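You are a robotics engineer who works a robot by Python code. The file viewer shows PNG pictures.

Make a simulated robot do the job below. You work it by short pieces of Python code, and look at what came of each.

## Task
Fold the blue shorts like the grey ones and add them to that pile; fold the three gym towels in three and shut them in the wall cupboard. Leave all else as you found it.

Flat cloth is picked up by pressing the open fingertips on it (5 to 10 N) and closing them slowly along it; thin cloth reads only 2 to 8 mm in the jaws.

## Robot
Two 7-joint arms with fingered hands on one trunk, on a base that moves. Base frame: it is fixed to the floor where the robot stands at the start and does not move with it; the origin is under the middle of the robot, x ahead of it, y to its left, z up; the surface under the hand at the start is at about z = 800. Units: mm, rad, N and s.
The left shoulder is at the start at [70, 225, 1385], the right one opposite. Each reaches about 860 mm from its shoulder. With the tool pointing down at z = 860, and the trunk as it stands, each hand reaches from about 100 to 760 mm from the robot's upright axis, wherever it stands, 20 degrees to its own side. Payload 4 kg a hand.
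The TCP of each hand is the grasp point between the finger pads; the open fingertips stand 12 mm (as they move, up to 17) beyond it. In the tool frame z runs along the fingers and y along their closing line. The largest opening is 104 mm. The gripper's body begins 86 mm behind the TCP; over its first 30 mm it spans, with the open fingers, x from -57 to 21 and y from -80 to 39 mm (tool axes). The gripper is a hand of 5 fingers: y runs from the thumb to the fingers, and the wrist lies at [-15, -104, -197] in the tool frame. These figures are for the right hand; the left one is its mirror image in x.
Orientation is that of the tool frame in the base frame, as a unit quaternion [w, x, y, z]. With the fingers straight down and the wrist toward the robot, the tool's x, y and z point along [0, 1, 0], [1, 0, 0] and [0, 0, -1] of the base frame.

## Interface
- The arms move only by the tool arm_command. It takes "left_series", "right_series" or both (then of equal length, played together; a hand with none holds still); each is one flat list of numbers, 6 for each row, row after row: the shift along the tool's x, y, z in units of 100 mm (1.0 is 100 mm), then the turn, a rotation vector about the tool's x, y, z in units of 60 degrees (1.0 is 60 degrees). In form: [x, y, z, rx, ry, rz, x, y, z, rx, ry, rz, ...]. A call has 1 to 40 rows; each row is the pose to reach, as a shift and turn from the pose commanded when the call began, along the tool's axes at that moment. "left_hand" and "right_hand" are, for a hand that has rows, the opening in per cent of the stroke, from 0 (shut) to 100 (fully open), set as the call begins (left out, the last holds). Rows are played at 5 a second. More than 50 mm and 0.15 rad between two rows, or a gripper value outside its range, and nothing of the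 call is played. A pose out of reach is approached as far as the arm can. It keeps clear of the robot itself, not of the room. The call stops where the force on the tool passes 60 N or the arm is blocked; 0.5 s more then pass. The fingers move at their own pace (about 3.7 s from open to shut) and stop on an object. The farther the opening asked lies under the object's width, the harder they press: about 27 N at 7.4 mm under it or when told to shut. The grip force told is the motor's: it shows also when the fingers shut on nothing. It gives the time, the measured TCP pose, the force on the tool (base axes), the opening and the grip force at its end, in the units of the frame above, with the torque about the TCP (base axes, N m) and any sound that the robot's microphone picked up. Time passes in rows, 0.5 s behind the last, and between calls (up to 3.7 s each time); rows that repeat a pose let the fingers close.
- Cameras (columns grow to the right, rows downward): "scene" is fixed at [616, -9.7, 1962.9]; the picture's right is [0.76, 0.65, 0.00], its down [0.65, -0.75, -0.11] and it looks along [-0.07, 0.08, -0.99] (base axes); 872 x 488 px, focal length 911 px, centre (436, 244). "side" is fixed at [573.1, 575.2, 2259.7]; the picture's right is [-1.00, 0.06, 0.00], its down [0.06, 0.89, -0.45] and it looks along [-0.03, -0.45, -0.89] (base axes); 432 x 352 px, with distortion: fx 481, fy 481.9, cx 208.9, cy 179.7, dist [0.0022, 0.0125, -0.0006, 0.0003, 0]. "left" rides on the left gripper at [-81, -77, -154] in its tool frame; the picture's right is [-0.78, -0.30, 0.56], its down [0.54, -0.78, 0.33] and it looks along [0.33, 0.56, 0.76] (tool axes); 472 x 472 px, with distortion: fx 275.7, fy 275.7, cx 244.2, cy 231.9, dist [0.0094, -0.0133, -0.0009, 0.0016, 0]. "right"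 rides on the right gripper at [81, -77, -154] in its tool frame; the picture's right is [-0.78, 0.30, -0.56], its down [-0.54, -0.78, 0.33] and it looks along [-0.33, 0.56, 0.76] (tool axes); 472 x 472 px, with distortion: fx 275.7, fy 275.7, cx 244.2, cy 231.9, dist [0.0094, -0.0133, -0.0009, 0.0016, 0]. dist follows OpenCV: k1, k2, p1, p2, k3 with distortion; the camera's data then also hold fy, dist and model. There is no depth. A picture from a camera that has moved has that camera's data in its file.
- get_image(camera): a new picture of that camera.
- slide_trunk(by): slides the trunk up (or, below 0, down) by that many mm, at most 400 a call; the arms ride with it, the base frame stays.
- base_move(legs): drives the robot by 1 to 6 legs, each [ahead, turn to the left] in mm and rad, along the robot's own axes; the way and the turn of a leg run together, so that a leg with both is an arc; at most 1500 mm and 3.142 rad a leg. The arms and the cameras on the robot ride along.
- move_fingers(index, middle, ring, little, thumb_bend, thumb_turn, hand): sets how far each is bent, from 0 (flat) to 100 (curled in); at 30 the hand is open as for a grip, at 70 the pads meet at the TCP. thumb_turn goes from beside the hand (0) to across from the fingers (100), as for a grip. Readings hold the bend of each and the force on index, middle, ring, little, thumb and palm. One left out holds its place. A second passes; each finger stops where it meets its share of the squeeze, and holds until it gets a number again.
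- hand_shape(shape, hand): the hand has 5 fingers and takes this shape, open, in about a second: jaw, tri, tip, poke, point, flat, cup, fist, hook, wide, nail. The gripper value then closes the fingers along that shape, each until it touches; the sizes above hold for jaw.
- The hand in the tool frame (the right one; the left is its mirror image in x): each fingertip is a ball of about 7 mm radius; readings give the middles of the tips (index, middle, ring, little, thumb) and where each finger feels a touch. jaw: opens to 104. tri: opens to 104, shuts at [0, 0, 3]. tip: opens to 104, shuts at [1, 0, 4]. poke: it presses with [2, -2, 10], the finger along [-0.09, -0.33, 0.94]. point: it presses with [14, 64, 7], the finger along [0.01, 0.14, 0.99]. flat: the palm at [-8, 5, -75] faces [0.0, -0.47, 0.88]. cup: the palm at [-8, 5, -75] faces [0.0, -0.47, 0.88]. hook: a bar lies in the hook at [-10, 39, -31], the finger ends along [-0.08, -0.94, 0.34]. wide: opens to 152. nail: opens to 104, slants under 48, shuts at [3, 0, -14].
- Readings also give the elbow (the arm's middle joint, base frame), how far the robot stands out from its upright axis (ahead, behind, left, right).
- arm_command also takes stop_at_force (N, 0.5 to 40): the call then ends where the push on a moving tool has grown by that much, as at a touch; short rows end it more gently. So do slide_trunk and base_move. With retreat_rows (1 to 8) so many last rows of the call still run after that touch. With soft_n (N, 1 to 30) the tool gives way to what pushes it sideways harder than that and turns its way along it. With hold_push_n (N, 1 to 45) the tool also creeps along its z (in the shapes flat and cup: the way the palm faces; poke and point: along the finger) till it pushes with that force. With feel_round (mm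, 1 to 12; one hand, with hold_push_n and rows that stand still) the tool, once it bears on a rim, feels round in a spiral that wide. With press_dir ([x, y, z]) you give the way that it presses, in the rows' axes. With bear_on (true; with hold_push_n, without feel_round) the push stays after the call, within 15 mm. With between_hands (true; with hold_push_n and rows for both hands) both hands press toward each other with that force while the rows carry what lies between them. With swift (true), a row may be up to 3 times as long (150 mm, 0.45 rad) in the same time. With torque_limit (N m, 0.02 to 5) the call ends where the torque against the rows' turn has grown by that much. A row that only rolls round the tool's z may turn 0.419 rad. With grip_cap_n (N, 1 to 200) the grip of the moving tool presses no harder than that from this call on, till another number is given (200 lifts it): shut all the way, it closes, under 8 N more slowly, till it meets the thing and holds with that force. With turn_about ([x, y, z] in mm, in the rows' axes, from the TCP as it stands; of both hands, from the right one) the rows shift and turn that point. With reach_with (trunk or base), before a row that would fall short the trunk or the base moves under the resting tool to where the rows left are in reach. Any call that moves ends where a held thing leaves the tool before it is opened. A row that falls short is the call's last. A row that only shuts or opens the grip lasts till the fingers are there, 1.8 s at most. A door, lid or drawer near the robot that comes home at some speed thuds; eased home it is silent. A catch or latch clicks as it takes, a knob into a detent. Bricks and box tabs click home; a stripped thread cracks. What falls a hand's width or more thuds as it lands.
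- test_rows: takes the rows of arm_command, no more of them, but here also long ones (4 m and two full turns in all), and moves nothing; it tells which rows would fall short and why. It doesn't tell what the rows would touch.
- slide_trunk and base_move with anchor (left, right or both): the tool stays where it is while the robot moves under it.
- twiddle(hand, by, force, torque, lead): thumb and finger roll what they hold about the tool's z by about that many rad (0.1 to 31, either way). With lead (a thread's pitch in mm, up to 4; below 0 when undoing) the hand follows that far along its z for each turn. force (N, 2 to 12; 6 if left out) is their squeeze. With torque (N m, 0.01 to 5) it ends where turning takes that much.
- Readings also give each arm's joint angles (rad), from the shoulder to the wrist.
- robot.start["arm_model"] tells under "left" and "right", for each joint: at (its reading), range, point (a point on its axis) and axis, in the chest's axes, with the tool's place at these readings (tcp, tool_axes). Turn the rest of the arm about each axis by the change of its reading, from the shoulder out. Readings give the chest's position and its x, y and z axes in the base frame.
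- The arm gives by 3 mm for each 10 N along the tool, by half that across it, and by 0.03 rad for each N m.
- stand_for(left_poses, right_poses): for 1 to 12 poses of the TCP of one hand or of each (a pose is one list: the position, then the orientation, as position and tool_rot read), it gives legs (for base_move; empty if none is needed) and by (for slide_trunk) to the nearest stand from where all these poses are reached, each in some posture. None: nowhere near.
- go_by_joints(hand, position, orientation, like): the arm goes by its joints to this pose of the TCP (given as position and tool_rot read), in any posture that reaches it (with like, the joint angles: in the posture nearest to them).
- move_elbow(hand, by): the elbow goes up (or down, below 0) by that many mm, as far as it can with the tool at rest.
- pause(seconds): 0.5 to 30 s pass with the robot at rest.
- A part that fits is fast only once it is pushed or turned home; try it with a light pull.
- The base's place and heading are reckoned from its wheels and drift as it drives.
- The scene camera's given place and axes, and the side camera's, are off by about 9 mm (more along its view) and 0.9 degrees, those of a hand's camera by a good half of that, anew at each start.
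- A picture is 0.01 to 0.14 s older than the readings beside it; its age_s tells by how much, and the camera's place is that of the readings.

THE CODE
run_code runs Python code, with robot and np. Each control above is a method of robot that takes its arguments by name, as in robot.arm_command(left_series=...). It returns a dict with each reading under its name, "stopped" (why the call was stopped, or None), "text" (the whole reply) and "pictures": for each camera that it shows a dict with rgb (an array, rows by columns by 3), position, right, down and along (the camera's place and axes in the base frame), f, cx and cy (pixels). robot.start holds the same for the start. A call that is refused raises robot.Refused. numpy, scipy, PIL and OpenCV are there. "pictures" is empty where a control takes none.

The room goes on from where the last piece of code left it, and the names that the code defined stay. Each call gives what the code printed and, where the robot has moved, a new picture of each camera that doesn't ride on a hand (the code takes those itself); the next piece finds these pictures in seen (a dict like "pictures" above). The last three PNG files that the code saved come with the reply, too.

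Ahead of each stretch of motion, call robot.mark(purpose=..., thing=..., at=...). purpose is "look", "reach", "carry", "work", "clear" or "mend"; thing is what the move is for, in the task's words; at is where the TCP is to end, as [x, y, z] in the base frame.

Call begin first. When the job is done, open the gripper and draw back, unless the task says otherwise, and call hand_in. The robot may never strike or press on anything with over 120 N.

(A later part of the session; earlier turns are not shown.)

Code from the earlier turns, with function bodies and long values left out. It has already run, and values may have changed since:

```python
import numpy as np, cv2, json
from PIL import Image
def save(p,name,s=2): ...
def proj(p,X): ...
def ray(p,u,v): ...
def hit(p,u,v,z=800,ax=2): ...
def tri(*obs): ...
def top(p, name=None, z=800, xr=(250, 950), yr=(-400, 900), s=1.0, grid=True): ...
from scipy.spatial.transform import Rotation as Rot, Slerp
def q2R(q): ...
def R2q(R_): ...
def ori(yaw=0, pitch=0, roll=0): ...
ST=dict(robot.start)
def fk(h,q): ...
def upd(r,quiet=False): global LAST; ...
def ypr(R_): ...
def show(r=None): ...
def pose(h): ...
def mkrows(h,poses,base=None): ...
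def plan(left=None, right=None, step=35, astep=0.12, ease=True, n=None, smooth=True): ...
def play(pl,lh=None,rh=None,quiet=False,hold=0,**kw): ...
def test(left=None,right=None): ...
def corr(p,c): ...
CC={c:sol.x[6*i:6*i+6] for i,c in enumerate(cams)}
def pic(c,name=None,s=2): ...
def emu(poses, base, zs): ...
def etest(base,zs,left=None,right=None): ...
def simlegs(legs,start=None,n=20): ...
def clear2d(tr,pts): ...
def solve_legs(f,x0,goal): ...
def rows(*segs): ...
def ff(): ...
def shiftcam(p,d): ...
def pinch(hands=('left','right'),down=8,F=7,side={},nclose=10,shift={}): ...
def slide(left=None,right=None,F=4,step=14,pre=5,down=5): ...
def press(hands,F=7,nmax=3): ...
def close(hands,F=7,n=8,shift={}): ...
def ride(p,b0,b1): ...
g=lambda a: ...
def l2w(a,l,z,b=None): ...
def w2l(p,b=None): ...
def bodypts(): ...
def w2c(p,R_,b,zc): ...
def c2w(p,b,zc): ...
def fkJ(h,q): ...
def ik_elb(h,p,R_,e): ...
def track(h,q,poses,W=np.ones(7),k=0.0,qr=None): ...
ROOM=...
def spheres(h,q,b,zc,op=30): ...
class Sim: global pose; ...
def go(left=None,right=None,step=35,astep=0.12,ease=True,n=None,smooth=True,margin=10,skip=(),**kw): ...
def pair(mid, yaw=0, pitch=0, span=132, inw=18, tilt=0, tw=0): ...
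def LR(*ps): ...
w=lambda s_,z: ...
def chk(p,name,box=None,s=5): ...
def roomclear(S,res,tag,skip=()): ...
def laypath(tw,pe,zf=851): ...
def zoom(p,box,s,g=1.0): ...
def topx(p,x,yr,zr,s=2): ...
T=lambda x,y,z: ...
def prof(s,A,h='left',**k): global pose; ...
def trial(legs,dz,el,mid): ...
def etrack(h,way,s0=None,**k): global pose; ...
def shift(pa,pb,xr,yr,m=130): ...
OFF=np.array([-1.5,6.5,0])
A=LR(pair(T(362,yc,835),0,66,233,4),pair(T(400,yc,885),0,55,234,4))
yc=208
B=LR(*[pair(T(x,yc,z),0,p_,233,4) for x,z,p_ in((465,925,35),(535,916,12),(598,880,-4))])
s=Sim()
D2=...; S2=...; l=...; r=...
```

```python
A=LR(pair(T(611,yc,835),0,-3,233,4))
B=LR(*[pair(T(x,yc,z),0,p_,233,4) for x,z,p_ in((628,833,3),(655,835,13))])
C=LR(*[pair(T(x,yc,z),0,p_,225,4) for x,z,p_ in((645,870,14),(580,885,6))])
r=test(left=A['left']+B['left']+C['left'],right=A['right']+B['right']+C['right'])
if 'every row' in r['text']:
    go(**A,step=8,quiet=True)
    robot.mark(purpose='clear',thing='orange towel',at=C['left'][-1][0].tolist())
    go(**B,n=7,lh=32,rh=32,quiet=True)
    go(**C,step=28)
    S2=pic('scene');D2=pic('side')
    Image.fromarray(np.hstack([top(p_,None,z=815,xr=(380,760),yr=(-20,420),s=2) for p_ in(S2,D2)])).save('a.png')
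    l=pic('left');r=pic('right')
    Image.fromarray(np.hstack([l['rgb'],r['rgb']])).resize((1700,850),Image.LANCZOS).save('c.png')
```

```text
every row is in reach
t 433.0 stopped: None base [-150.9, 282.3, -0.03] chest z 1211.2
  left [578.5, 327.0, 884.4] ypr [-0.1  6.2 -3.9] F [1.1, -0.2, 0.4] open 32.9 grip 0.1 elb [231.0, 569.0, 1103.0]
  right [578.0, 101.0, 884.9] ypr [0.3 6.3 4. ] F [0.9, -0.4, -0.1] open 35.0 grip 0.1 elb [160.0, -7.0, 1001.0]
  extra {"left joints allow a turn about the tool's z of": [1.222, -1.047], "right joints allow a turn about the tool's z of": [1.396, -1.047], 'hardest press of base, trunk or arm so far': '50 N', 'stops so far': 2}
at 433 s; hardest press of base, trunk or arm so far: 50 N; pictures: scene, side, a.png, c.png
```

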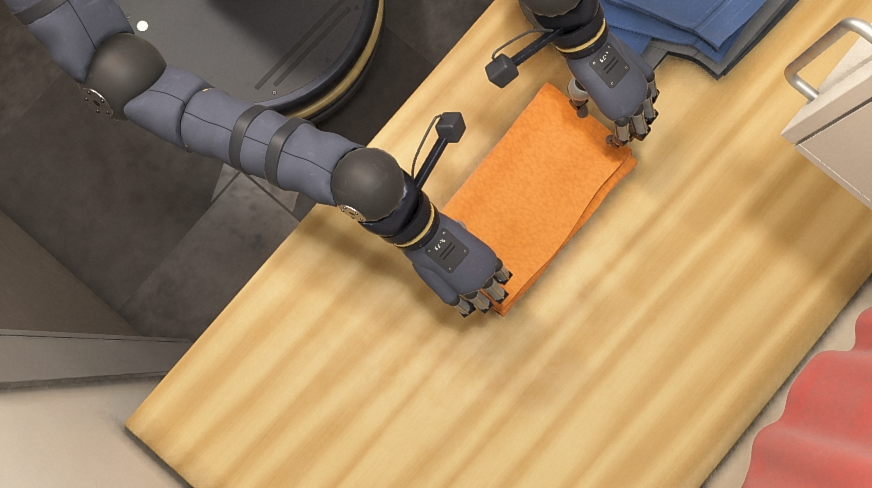

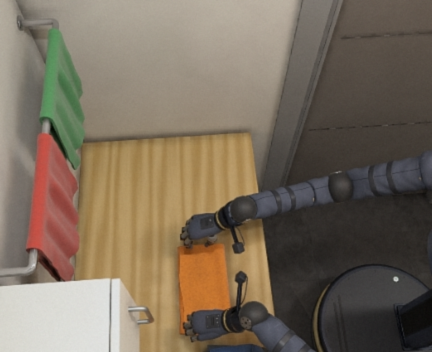

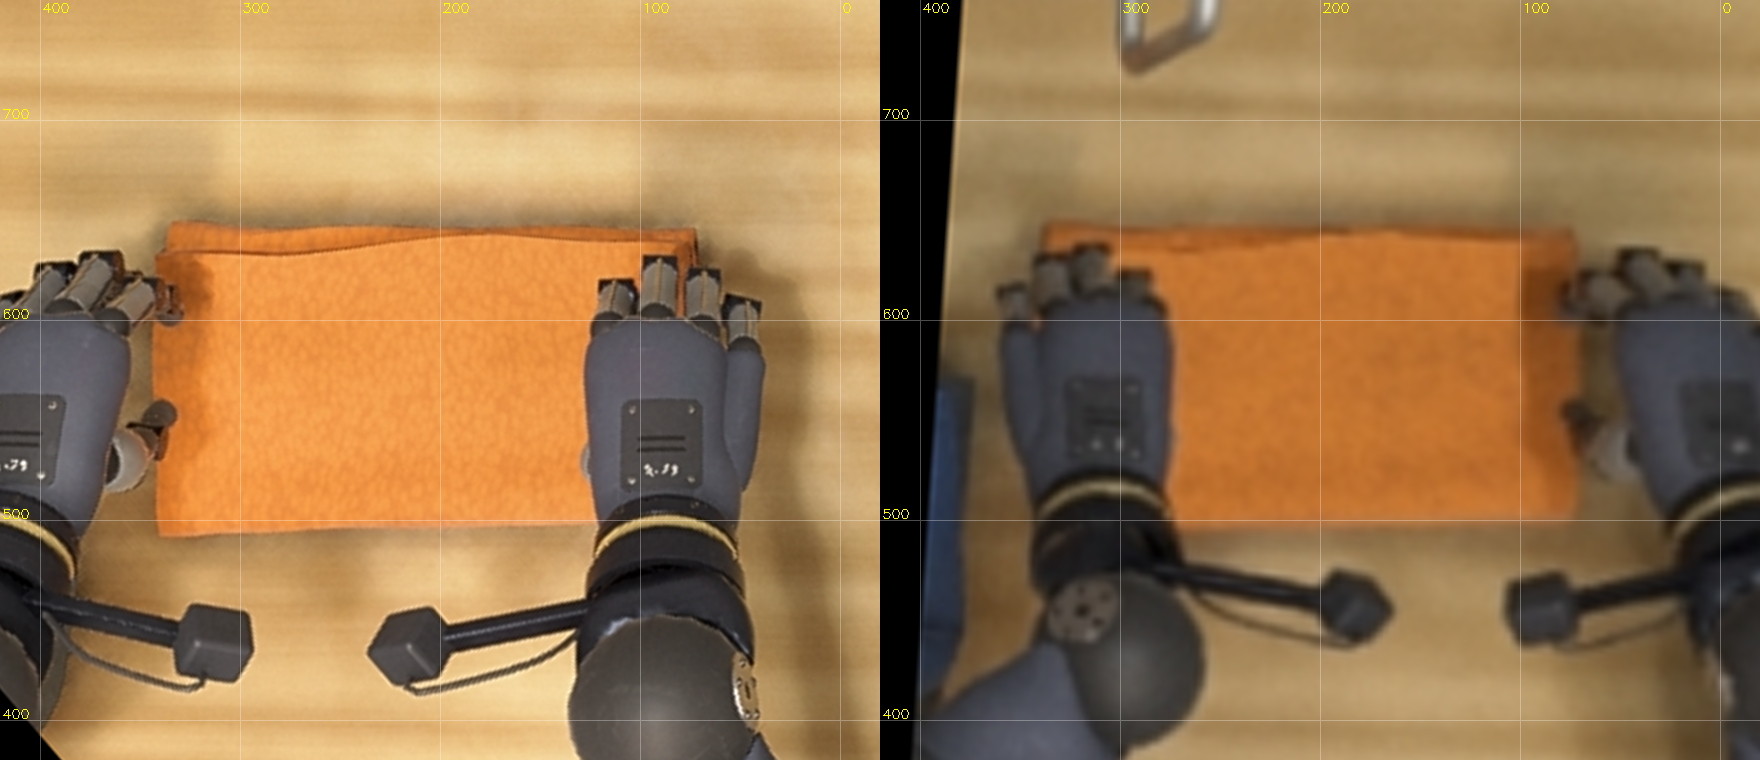

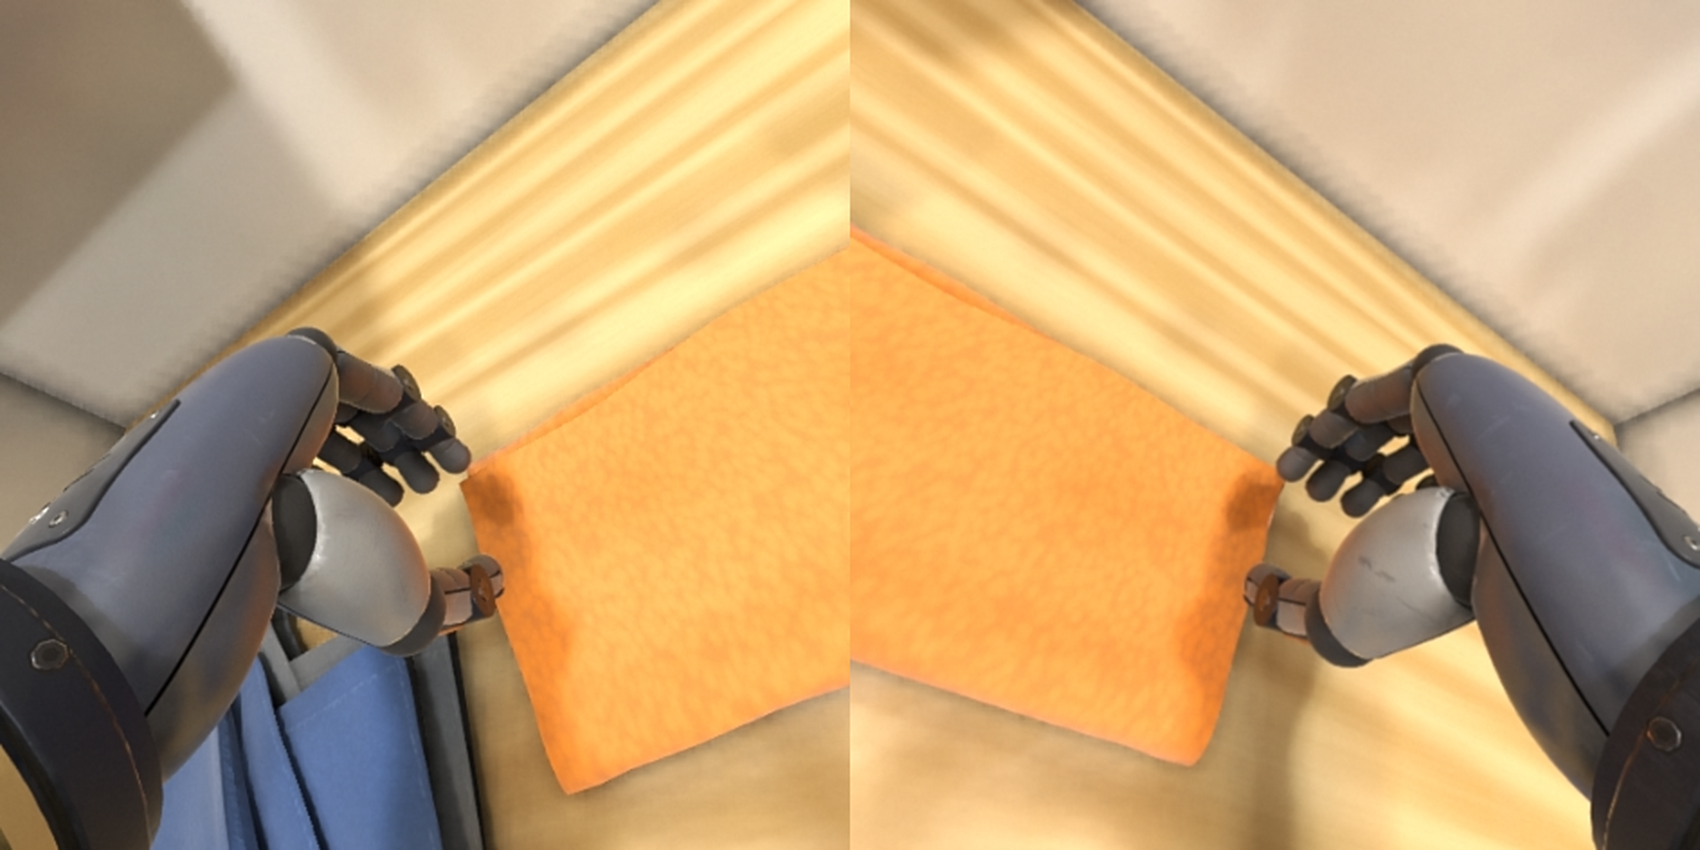

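```python
yc=208
robot.mark(purpose='reach',thing='orange towel',at=T(570,313,828).tolist())
go(**LR(pair(T(570,yc,833),0,0,208,5)),step=25,quiet=True)
robot.mark(purpose='carry',thing='orange towel',at=T(406,310,828).tolist())
slide(left=[(T(406,yc+102,833),None)],right=[(T(400,yc-106,833),None)],F=5,step=16,pre=4,down=5)
S2=pic('scene');D2=pic('side')
Image.fromarray(np.hstack([top(p_,None,z=815,xr=(280,660),yr=(-20,420),s=2) for p_ in(S2,D2)])).save('a.png')
```

```text
t 438.1 stopped: None base [-150.9, 282.3, -0.03] chest z 1210.0
  left [404.1, 316.0, 821.7] ypr [ 0.1  0.2 -5.2] F [2.8, -0.6, 3.7] open 33.8 grip 0.1 elb [182.0, 634.0, 1047.0]
  right [398.5, 109.7, 821.4] ypr [0.3 0.3 4.9] F [1.1, -1.0, 3.7] open 32.1 grip 8.5 elb [28.0, -50.0, 918.0]
  extra {"left joints allow a turn about the tool's z of": [0.873, -2.269], "right joints allow a turn about the tool's z of": [1.571, -3.491], 'hardest press of base, trunk or arm so far': '50 N', 'stops so far': 2}
at 438 s; hardest press of base, trunk or arm so far: 50 N; pictures: scene, side, a.png
```

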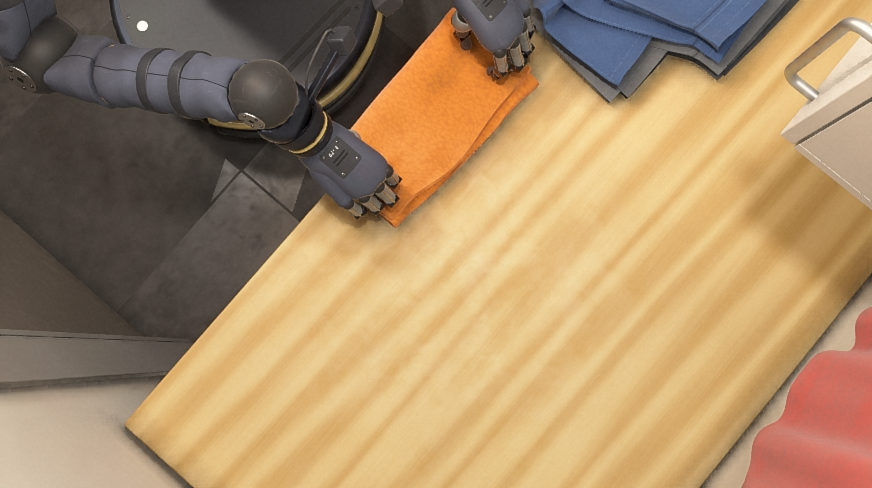

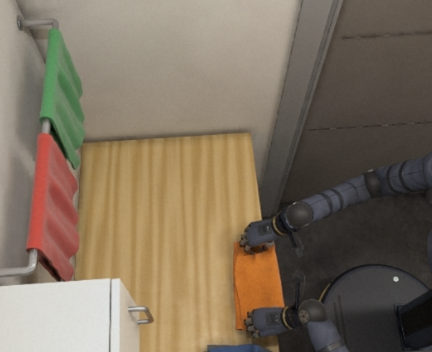

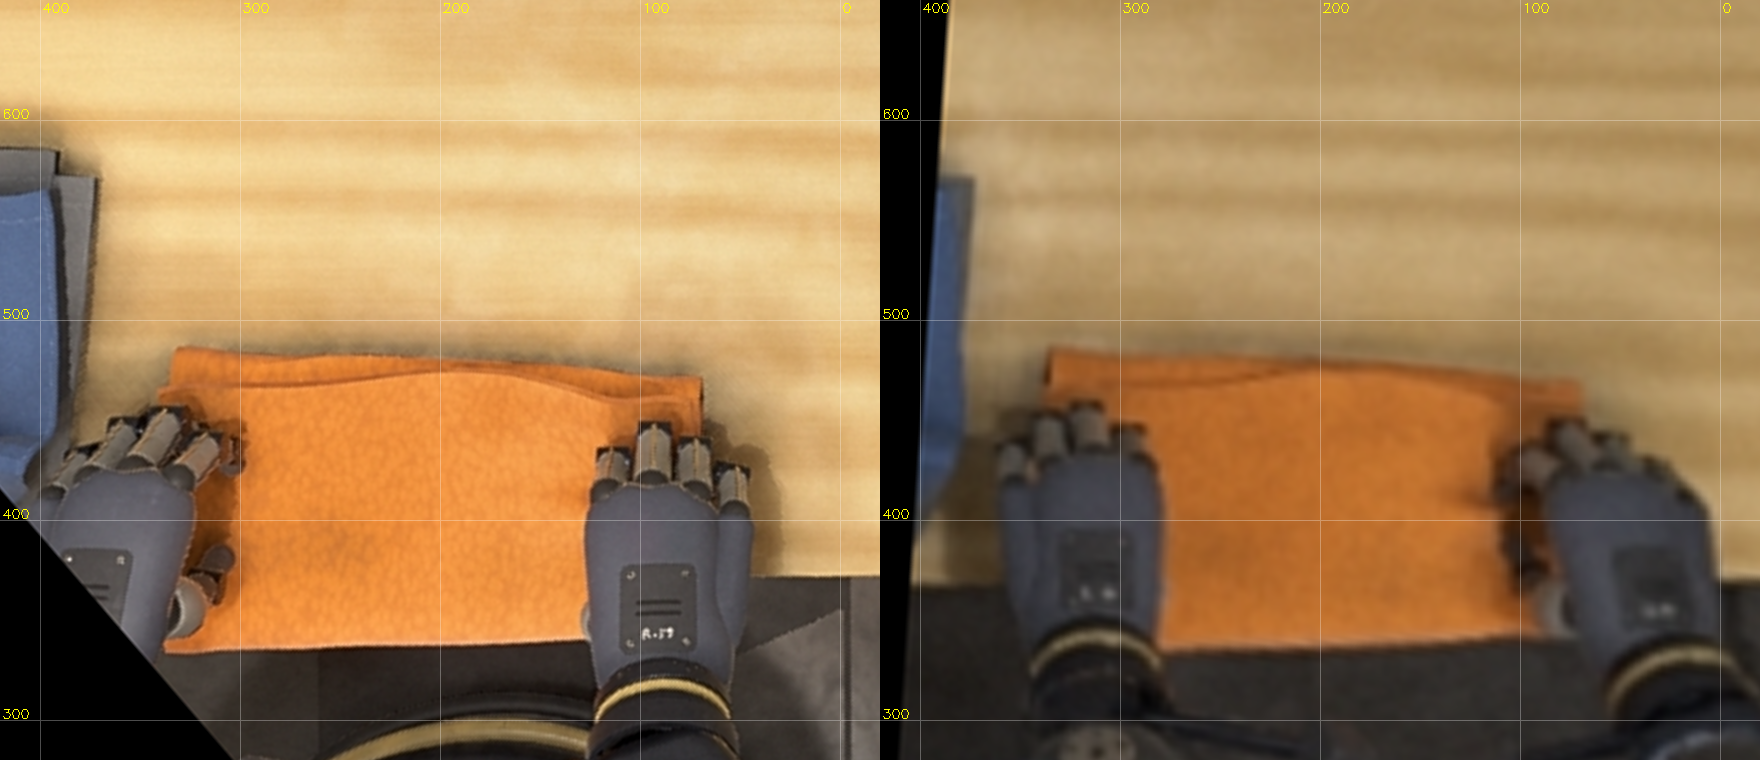

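```python
HS=Rot.from_matrix(np.array([[0,0,1],[0,1,0],[-1,0,0.]]))
def hs(yaw=0,tilt=0,spin=0): return Rot.from_euler('z',yaw,degrees=True)*Rot.from_euler('y',-tilt,degrees=True)*Rot.from_euler('x',spin,degrees=True)*HS
HINGE=np.array([733.,688])
def dpt(th,r,n,z):
    # point on the door opened by th: r from the hinge along the door, n out of its front
    t=np.radians(th);return np.array([HINGE[0]-r*np.sin(t)-n*np.cos(t),HINGE[1]-r*np.cos(t)+n*np.sin(t),z])
DOOR=[0.]
def doord(C):
    t=np.radians(DOOR[0]);d=C[:,:2]-HINGE;r=-d[:,0]*np.sin(t)-d[:,1]*np.cos(t);n=-d[:,0]*np.cos(t)+d[:,1]*np.sin(t);Q=np.c_[r,n,C[:,2]]
    box=lambda a,b:np.linalg.norm(np.maximum(np.maximum(np.array(a)-Q,Q-np.array(b)),0),axis=1)
    return np.minimum(box((0,-5,1160),(360,15,1422)),box((311,15,1185),(325,50,1322)))
for yw,sp in((-5,0),(-10,15)):
    s=Sim();s.skip={('handle','tip'),('handle','fing'),('cup','tip')};s.trunk(100)
    A=dict(left=[(T(450,335,1020),ori(-5,35,-25)),(T(560,372,1200),hs(yw,-15,sp+25)),(T(630,375,1272),hs(yw,0,sp))],right=[(T(410,100,990),ori(8,20,0)),(T(430,110,1080),ori(15,40,0)),(T(450,130,1150),ori(20,55,0))])
    prof(s,A).rep(45)
    prof(s,dict(left=[(T(691,370,1272),hs(yw,0,sp))])).rep(45)
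    prof(s,dict(left=[(dpt(th,318,43,1272)+OFF,hs(yw-th*.8,0,sp)) for th in (10,20,30,40)])).rep(45)
print(ypr(hs(0,0,25)),ypr(hs(0,0,-25)),hs(0,0,25).apply([0,1,0]))
```

```text
elb y [634, 659, 678, 689, 675, 653, 624, 586, 548, 524, 499] q6 [-1.23, -1.16, -1.07, -0.98, -1.11, -1.24, -1.35, -1.46, -1.52, -1.47, -1.41]
  clear {'Lwall': (7, 'l6', 'upper'), 'self': (16, 'T7', 'cam/cam')} elb {'l': [215.0, 500.0, 1151.0], 'r': [10.0, -92.0, 1031.0]} q6 [-1.4, -0.55] warn [] [] 0
  elb y [483, 457] q6 [-1.35, -1.22]
  clear {} elb {'l': [234.0, 464.0, 1198.0], 'r': [10.0, -92.0, 1031.0]} q6 [-1.22, -0.55] warn [] [] 0
  elb y [476, 545, 622, 699] q6 [-1.24, -1.26, -1.19, -1.04]
  clear {'Lwall': (-21, 'l7', 'upper')} elb {'l': [88.0, 723.0, 1122.0], 'r': [10.0, -92.0, 1031.0]} q6 [-0.99, -0.55] warn [] [] 0
  elb y [634, 658, 677, 689, 677, 657, 627, 590, 563, 534] q6 [-1.23, -1.16, -1.07, -0.98, -1.09, -1.19, -1.28, -1.33, -1.3, -1.28]
  clear {'Lwall': (7, 'l6', 'upper'), 'self': (16, 'T7', 'cam/cam')} elb {'l': [210.0, 535.0, 1144.0], 'r': [10.0, -92.0, 1031.0]} q6 [-1.27, -0.55] warn [] [] 0
  elb y [517, 489] q6 [-1.22, -1.11]
  clear {} elb {'l': [230.0, 496.0, 1183.0], 'r': [10.0, -92.0, 1031.0]} q6 [-1.11, -0.55] warn [] [] 0
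  elb y [508, 581, 662, 733] q6 [-1.12, -1.1, -1.0, -0.81]
  clear {'Lwall': (-48, 'l7', 'upper')} elb {'l': [74.0, 755.0, 1152.0], 'r': [10.0, -92.0, 1031.0]} q6 [-0.75, -0.55] warn [] [] 0
[ -0.  90. -65.] [180. -90. -65.] [0.         0.90630779 0.42261826]
at 438 s; hardest press of base, trunk or arm so far: 50 N; pictures: none, as the robot has not moved
```

```python
import inspect
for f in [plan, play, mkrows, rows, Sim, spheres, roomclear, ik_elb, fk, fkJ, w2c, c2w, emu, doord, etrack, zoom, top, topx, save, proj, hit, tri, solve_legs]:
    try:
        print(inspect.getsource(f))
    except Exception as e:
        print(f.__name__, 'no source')
print(ROOM); print(HS.as_matrix(), HINGE, CC)
print({k:ST[k] for k in ST})
pic('scene','s.png',2);pic('side','d.png',3)
```

```text
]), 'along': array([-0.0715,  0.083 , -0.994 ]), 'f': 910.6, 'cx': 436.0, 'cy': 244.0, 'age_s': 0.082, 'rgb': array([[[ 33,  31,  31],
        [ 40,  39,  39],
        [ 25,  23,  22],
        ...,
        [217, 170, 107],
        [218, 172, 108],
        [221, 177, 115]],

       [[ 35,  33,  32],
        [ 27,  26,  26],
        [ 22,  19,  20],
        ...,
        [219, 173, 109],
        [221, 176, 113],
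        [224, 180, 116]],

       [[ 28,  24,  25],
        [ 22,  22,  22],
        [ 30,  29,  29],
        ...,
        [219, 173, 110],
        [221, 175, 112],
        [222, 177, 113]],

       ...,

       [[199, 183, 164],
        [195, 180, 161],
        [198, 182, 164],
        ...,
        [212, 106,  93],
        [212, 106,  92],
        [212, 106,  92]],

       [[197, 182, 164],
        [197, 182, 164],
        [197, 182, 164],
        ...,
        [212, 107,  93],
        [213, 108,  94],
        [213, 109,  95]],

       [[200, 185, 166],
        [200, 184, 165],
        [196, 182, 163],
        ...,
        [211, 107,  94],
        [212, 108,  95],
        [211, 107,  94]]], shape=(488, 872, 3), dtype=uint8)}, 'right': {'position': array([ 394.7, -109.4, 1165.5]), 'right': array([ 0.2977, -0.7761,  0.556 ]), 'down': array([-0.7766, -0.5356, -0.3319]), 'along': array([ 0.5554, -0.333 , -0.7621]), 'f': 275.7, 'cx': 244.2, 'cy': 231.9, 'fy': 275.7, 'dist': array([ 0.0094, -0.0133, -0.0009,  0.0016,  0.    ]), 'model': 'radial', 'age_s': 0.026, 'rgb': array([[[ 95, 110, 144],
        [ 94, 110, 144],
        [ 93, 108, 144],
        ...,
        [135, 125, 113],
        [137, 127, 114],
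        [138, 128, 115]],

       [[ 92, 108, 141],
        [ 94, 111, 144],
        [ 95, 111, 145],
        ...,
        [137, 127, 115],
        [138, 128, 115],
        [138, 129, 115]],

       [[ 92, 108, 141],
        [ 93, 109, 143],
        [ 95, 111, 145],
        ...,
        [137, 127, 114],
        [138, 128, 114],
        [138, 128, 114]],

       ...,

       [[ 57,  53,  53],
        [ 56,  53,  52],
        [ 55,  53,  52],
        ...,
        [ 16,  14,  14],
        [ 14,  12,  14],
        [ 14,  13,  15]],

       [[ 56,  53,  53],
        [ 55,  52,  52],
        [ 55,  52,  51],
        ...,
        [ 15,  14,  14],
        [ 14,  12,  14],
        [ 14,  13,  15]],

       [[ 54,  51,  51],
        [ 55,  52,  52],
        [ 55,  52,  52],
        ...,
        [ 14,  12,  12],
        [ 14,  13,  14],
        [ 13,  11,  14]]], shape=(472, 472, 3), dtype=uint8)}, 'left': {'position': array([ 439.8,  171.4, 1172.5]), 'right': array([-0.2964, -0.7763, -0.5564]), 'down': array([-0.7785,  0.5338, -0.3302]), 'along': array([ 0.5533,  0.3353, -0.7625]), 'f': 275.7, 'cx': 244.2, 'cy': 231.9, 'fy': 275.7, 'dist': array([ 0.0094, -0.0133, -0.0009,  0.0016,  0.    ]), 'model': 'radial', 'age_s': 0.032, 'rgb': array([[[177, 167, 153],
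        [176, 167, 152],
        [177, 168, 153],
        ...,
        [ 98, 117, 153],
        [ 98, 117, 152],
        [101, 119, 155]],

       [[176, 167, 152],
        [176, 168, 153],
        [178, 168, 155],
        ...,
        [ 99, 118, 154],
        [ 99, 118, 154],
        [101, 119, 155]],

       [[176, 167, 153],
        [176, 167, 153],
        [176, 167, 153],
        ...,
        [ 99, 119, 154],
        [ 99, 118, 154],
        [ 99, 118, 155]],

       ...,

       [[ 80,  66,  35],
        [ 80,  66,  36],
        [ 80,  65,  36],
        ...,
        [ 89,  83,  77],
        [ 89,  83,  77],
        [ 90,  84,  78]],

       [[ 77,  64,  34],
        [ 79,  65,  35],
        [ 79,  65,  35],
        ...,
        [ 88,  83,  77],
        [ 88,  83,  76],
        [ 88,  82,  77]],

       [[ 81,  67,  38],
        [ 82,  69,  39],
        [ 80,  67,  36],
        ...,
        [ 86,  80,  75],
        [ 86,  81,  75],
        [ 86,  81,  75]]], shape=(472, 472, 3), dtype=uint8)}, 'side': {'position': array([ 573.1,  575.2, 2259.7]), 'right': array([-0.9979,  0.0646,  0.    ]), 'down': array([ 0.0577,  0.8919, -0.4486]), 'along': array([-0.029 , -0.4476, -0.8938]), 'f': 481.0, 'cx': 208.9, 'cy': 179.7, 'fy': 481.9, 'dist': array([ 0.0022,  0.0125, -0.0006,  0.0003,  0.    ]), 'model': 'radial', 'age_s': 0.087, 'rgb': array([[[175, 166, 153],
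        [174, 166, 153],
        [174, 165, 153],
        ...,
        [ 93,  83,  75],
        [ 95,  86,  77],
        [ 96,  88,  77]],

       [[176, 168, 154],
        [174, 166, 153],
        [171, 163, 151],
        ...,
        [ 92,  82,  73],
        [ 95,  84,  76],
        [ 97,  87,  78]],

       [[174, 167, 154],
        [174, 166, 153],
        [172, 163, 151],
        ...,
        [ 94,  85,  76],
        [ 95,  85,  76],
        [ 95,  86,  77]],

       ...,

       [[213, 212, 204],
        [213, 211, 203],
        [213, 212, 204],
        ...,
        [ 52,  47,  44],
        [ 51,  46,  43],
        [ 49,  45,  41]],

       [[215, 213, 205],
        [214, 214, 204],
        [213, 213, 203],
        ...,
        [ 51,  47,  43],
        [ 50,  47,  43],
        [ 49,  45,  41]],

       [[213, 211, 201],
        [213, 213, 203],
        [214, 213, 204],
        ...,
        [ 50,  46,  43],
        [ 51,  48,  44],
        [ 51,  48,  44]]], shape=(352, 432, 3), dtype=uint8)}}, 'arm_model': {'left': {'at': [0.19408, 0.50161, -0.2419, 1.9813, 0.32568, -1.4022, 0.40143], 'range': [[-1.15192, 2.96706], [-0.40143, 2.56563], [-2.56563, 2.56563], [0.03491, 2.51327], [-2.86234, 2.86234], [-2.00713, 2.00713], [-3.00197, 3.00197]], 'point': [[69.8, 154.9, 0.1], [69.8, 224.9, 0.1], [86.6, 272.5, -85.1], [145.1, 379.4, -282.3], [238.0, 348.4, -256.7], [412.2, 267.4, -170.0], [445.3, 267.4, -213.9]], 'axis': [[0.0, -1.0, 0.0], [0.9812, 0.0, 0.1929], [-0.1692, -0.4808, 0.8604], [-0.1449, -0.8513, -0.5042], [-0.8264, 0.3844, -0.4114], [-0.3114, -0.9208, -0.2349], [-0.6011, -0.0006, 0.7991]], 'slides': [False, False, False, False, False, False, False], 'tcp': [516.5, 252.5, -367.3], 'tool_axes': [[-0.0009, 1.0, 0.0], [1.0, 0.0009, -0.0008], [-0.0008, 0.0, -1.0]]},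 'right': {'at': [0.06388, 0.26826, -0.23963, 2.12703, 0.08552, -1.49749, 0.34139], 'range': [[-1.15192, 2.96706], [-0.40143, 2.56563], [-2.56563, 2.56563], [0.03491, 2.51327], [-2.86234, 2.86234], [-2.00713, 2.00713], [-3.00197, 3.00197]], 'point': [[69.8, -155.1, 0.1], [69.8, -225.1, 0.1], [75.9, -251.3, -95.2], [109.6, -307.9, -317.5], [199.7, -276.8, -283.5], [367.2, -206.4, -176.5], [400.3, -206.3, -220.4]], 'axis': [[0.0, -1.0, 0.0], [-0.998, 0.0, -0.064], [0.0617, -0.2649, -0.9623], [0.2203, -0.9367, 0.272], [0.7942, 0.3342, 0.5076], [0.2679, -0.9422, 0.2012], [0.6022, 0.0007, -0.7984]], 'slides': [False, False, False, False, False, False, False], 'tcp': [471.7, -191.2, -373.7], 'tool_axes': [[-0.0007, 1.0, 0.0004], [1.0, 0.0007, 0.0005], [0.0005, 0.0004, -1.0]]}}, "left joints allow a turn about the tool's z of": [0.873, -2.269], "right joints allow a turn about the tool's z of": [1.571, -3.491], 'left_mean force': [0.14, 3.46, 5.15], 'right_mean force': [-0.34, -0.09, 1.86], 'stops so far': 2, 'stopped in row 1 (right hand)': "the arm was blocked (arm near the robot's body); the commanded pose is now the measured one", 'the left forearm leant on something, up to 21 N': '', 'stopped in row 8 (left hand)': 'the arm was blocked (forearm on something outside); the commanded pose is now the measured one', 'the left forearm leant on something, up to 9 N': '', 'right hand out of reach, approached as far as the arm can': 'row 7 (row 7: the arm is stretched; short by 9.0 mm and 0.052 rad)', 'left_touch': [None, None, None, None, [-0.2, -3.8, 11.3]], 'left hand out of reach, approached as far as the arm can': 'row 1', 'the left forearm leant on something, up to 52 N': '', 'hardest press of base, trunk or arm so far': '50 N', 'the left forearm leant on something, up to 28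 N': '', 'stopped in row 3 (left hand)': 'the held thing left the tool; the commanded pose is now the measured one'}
at 439 s; hardest press of base, trunk or arm so far: 50 N; pictures: s.png, d.png
```

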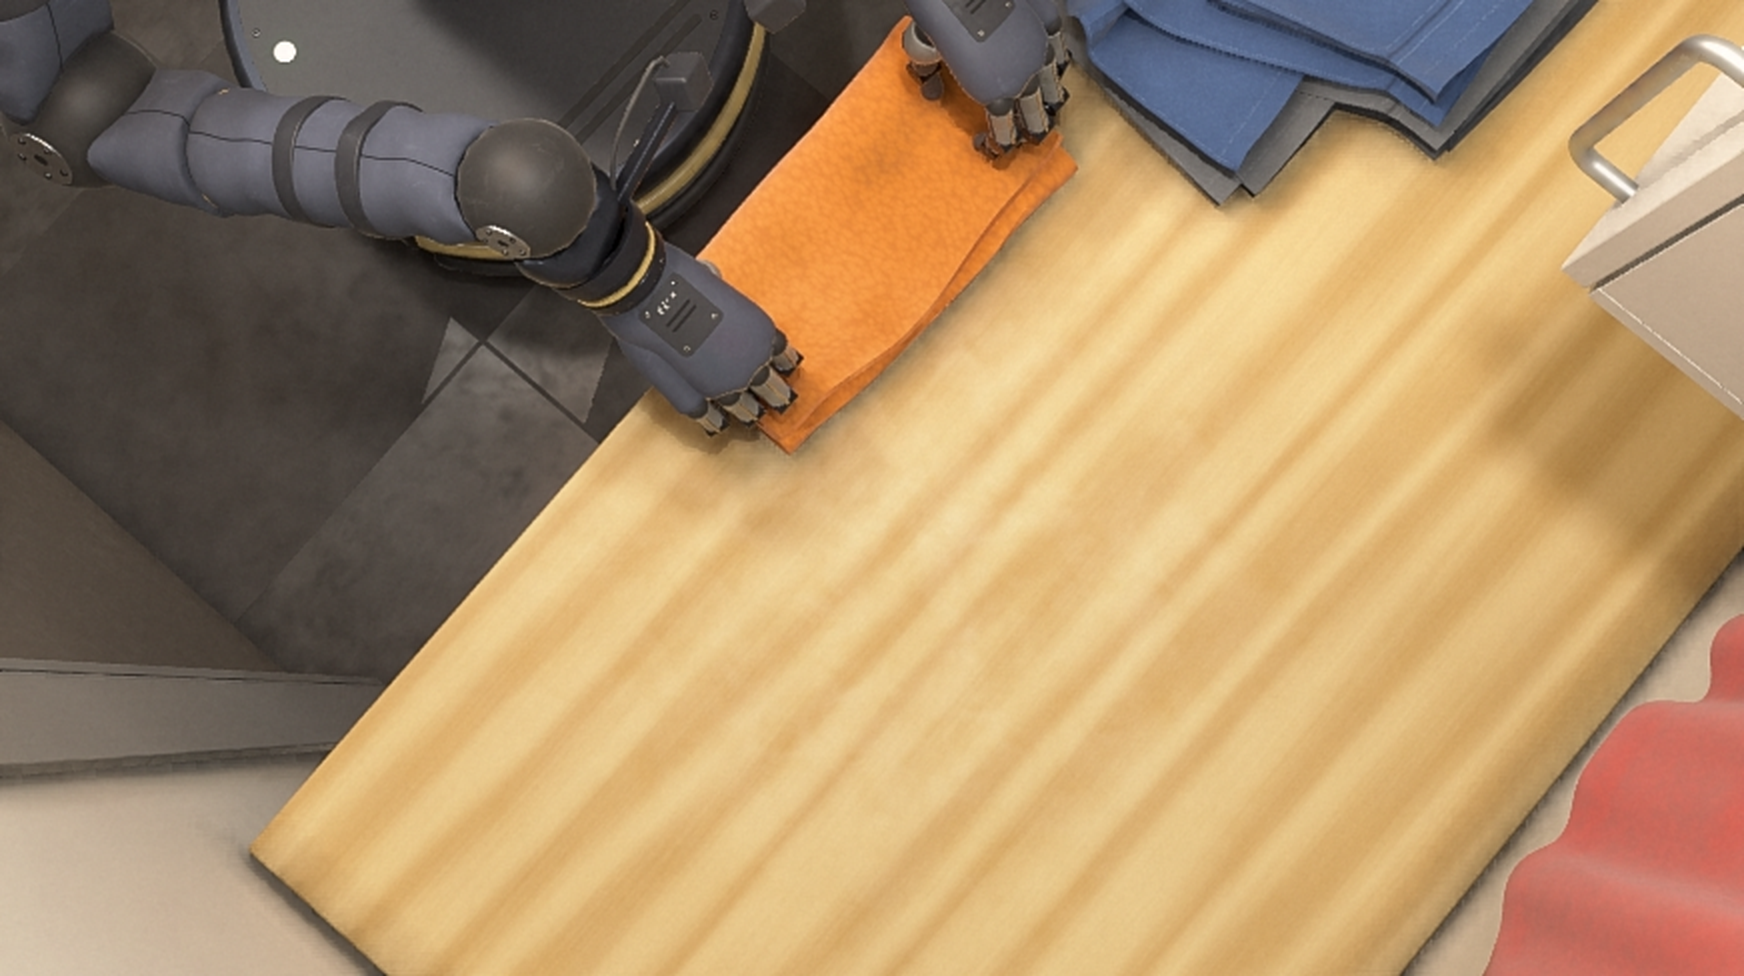

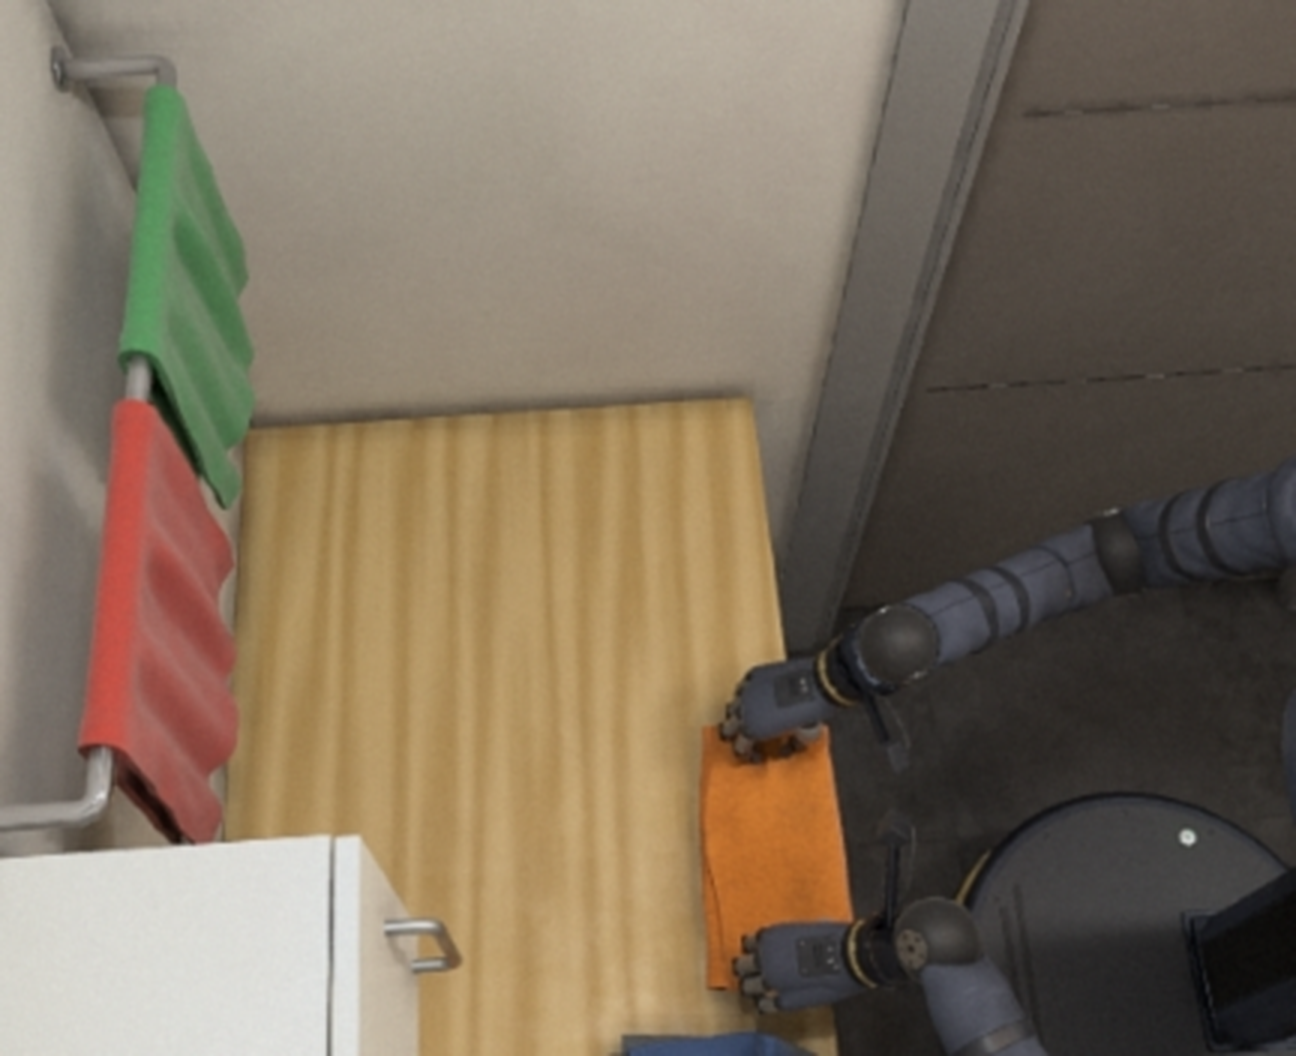

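```python
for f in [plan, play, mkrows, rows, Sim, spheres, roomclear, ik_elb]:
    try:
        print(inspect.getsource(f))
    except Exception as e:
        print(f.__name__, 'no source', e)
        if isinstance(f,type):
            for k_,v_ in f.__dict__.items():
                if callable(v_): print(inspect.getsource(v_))
print(ROOM); print(HS.as_matrix().round(2), HINGE)
```

```text
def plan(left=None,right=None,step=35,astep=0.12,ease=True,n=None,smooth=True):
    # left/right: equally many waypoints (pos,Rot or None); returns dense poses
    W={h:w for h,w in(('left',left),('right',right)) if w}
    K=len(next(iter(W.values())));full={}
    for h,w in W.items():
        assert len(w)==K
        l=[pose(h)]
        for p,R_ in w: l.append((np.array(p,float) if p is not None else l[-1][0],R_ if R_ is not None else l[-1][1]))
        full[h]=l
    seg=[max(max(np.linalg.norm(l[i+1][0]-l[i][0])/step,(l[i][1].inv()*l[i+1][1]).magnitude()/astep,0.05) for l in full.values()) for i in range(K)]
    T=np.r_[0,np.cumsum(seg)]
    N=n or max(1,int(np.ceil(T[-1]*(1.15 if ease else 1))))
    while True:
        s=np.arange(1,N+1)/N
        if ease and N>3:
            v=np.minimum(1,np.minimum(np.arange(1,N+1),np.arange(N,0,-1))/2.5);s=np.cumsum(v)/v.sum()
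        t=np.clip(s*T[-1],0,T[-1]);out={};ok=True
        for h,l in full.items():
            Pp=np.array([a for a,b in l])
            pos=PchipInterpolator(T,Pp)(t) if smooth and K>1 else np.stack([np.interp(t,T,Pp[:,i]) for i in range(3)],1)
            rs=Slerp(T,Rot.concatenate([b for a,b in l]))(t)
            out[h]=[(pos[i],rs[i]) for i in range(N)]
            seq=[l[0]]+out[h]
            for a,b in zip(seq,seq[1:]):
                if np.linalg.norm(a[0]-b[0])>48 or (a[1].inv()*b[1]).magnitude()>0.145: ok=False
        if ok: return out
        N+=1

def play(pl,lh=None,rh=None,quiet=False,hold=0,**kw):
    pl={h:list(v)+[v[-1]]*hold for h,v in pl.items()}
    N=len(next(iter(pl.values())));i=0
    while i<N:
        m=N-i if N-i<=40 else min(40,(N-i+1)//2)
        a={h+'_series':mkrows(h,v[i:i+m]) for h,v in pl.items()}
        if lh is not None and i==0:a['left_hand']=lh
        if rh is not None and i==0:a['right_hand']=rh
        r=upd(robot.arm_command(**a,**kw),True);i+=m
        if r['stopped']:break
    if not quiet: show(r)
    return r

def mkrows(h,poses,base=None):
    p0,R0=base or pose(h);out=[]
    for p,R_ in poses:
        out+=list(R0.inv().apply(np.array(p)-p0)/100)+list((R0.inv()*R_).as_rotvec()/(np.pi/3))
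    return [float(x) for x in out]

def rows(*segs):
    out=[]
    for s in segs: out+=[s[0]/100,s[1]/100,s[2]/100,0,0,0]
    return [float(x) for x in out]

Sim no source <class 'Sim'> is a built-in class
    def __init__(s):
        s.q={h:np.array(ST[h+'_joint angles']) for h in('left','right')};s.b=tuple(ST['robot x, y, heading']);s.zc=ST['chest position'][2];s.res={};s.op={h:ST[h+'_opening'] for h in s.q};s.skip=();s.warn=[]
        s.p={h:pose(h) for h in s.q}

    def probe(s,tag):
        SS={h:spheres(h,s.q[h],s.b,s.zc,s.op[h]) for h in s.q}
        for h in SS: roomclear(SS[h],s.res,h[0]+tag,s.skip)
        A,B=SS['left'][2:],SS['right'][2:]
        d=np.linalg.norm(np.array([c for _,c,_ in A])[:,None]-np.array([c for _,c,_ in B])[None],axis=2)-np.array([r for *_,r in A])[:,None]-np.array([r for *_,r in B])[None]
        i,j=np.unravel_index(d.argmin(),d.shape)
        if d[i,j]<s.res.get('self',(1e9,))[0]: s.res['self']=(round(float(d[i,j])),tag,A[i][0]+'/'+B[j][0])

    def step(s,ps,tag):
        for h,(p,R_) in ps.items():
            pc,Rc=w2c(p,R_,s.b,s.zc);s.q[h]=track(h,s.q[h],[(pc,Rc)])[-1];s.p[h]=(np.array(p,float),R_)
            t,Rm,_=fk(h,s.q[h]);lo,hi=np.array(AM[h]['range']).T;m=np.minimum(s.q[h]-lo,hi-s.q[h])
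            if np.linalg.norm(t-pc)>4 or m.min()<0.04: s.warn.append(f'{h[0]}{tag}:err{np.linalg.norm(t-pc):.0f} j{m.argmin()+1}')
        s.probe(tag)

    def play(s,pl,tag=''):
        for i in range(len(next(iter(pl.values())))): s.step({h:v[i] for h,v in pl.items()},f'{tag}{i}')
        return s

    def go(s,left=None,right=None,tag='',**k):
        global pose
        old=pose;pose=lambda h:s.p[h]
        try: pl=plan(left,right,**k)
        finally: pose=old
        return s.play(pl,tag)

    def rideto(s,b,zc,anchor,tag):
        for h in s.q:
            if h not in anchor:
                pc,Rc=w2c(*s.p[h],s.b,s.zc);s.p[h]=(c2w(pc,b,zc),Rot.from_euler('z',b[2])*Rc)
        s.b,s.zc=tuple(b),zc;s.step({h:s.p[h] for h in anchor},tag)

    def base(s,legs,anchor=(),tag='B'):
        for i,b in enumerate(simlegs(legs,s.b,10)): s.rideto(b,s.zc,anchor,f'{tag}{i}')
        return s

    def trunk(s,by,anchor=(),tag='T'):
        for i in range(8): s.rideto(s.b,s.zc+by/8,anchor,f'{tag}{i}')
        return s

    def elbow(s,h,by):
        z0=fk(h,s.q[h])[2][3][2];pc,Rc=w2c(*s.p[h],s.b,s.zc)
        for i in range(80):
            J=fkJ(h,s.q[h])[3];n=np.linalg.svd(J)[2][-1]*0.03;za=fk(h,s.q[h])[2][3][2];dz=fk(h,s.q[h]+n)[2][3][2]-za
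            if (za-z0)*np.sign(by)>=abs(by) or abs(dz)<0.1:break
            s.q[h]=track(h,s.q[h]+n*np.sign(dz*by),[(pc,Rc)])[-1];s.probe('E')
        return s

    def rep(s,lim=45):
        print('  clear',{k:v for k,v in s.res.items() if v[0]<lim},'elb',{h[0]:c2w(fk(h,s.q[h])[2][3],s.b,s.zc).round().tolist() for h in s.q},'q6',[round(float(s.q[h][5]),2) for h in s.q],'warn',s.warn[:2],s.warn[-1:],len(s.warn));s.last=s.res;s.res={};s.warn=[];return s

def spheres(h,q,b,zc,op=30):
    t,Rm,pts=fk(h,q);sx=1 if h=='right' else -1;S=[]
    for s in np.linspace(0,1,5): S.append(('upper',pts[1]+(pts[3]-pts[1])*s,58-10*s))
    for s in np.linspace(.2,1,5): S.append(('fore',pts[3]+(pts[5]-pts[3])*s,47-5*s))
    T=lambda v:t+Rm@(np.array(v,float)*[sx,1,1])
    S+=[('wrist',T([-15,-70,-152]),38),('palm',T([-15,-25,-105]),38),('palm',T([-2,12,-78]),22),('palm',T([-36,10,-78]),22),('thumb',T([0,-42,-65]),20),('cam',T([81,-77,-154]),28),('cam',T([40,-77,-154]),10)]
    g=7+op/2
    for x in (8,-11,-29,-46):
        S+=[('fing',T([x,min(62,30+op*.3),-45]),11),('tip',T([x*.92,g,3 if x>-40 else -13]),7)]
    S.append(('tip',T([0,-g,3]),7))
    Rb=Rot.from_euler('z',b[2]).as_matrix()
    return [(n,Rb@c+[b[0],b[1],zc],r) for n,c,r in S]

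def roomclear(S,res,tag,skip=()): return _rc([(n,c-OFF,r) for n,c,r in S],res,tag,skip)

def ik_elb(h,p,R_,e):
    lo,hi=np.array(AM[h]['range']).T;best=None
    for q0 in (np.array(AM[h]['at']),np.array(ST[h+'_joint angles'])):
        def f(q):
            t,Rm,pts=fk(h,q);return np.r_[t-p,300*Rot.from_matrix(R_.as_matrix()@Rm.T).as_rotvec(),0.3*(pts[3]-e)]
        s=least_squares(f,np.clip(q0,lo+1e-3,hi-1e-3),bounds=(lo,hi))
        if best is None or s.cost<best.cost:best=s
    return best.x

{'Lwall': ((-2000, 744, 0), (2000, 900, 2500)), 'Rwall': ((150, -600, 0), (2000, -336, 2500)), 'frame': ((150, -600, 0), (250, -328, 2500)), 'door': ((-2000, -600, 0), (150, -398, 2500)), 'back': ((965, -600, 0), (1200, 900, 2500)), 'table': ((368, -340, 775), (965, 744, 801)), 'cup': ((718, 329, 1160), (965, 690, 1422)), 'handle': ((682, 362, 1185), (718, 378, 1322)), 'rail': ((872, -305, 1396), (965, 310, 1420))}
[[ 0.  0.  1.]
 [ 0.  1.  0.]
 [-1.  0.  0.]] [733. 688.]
at 439 s; hardest press of base, trunk or arm so far: 50 N; pictures: none, as the robot has not moved
```

```python
HSR=Rot.from_matrix(np.array([[0,0,1],[0,-1,0],[1,0,0]],float))
def hsr(yaw=0,tilt=0,spin=0): return Rot.from_euler('z',yaw,degrees=True)*Rot.from_euler('y',-tilt,degrees=True)*Rot.from_euler('x',spin,degrees=True)*HSR
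print(HSR.as_matrix())
S=pic('scene');D=pic('side')
im=zoom(S,(740,0,872,140),7);im2=zoom(D,(100,265,175,340),13)
Image.fromarray(im).save('a.png');Image.fromarray(im2).save('b.png')
```

```text
[[ 0.  0.  1.]
 [ 0. -1.  0.]
 [ 1.  0.  0.]]
at 439 s; hardest press of base, trunk or arm so far: 50 N; pictures: a.png, b.png
```

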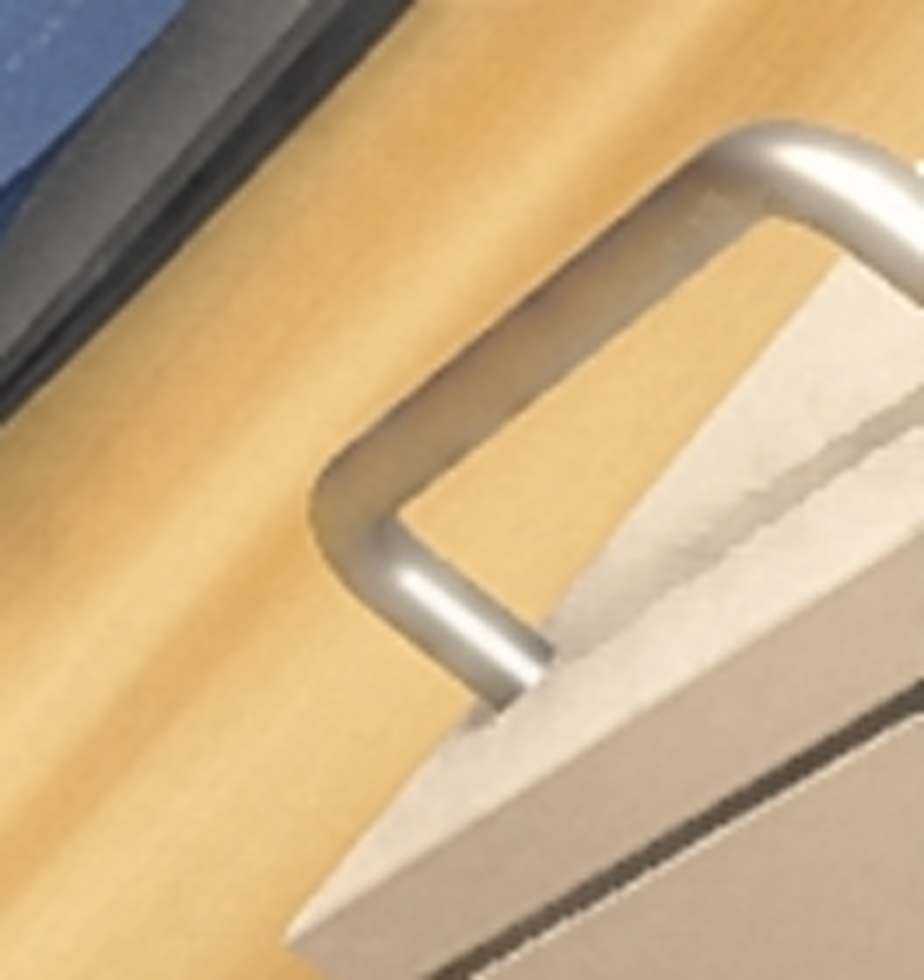

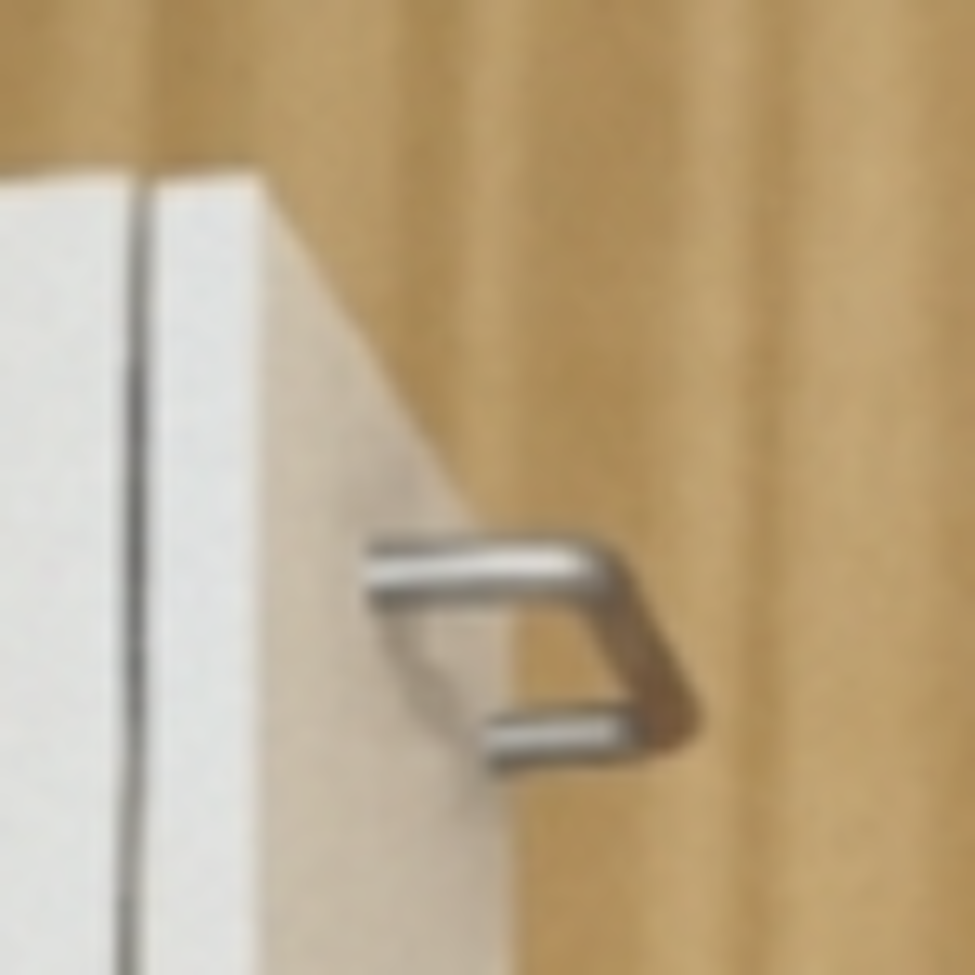

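```python
print(tri((S,848.1,20.9),(D,145.7,308.1)),tri((S,787.4,73.8),(D,151.8,320.4)))
print('door corner bottom',tri((S,740+285/7-.5,940/7-.5),(D,100+520/13-.5,265+580/13-.5)))
print('post bases',hit(D,127.8,308.5,1320),hit(D,137,321.6,1195),'door top corner',hit(D,100+262/13-.5,265+172/13-.5,1422),hit(D,100+143/13-.5,265+178/13-.5,1422))
```

```text
(array([ 685. ,  367.3, 1314. ]), [0.9, 0.9]) (array([ 687.1,  367.4, 1190.2]), [0.5, 0.5])
door corner bottom (array([ 718.6,  334.7, 1159.2]), [0.3, 0.3])
post bases [ 719.6  367.  1320. ] [ 719.   368.7 1195. ] door top corner [ 718.6  334.9 1422. ] [ 734.7  334.6 1422. ]
at 439 s; hardest press of base, trunk or arm so far: 50 N; pictures: none, as the robot has not moved
```

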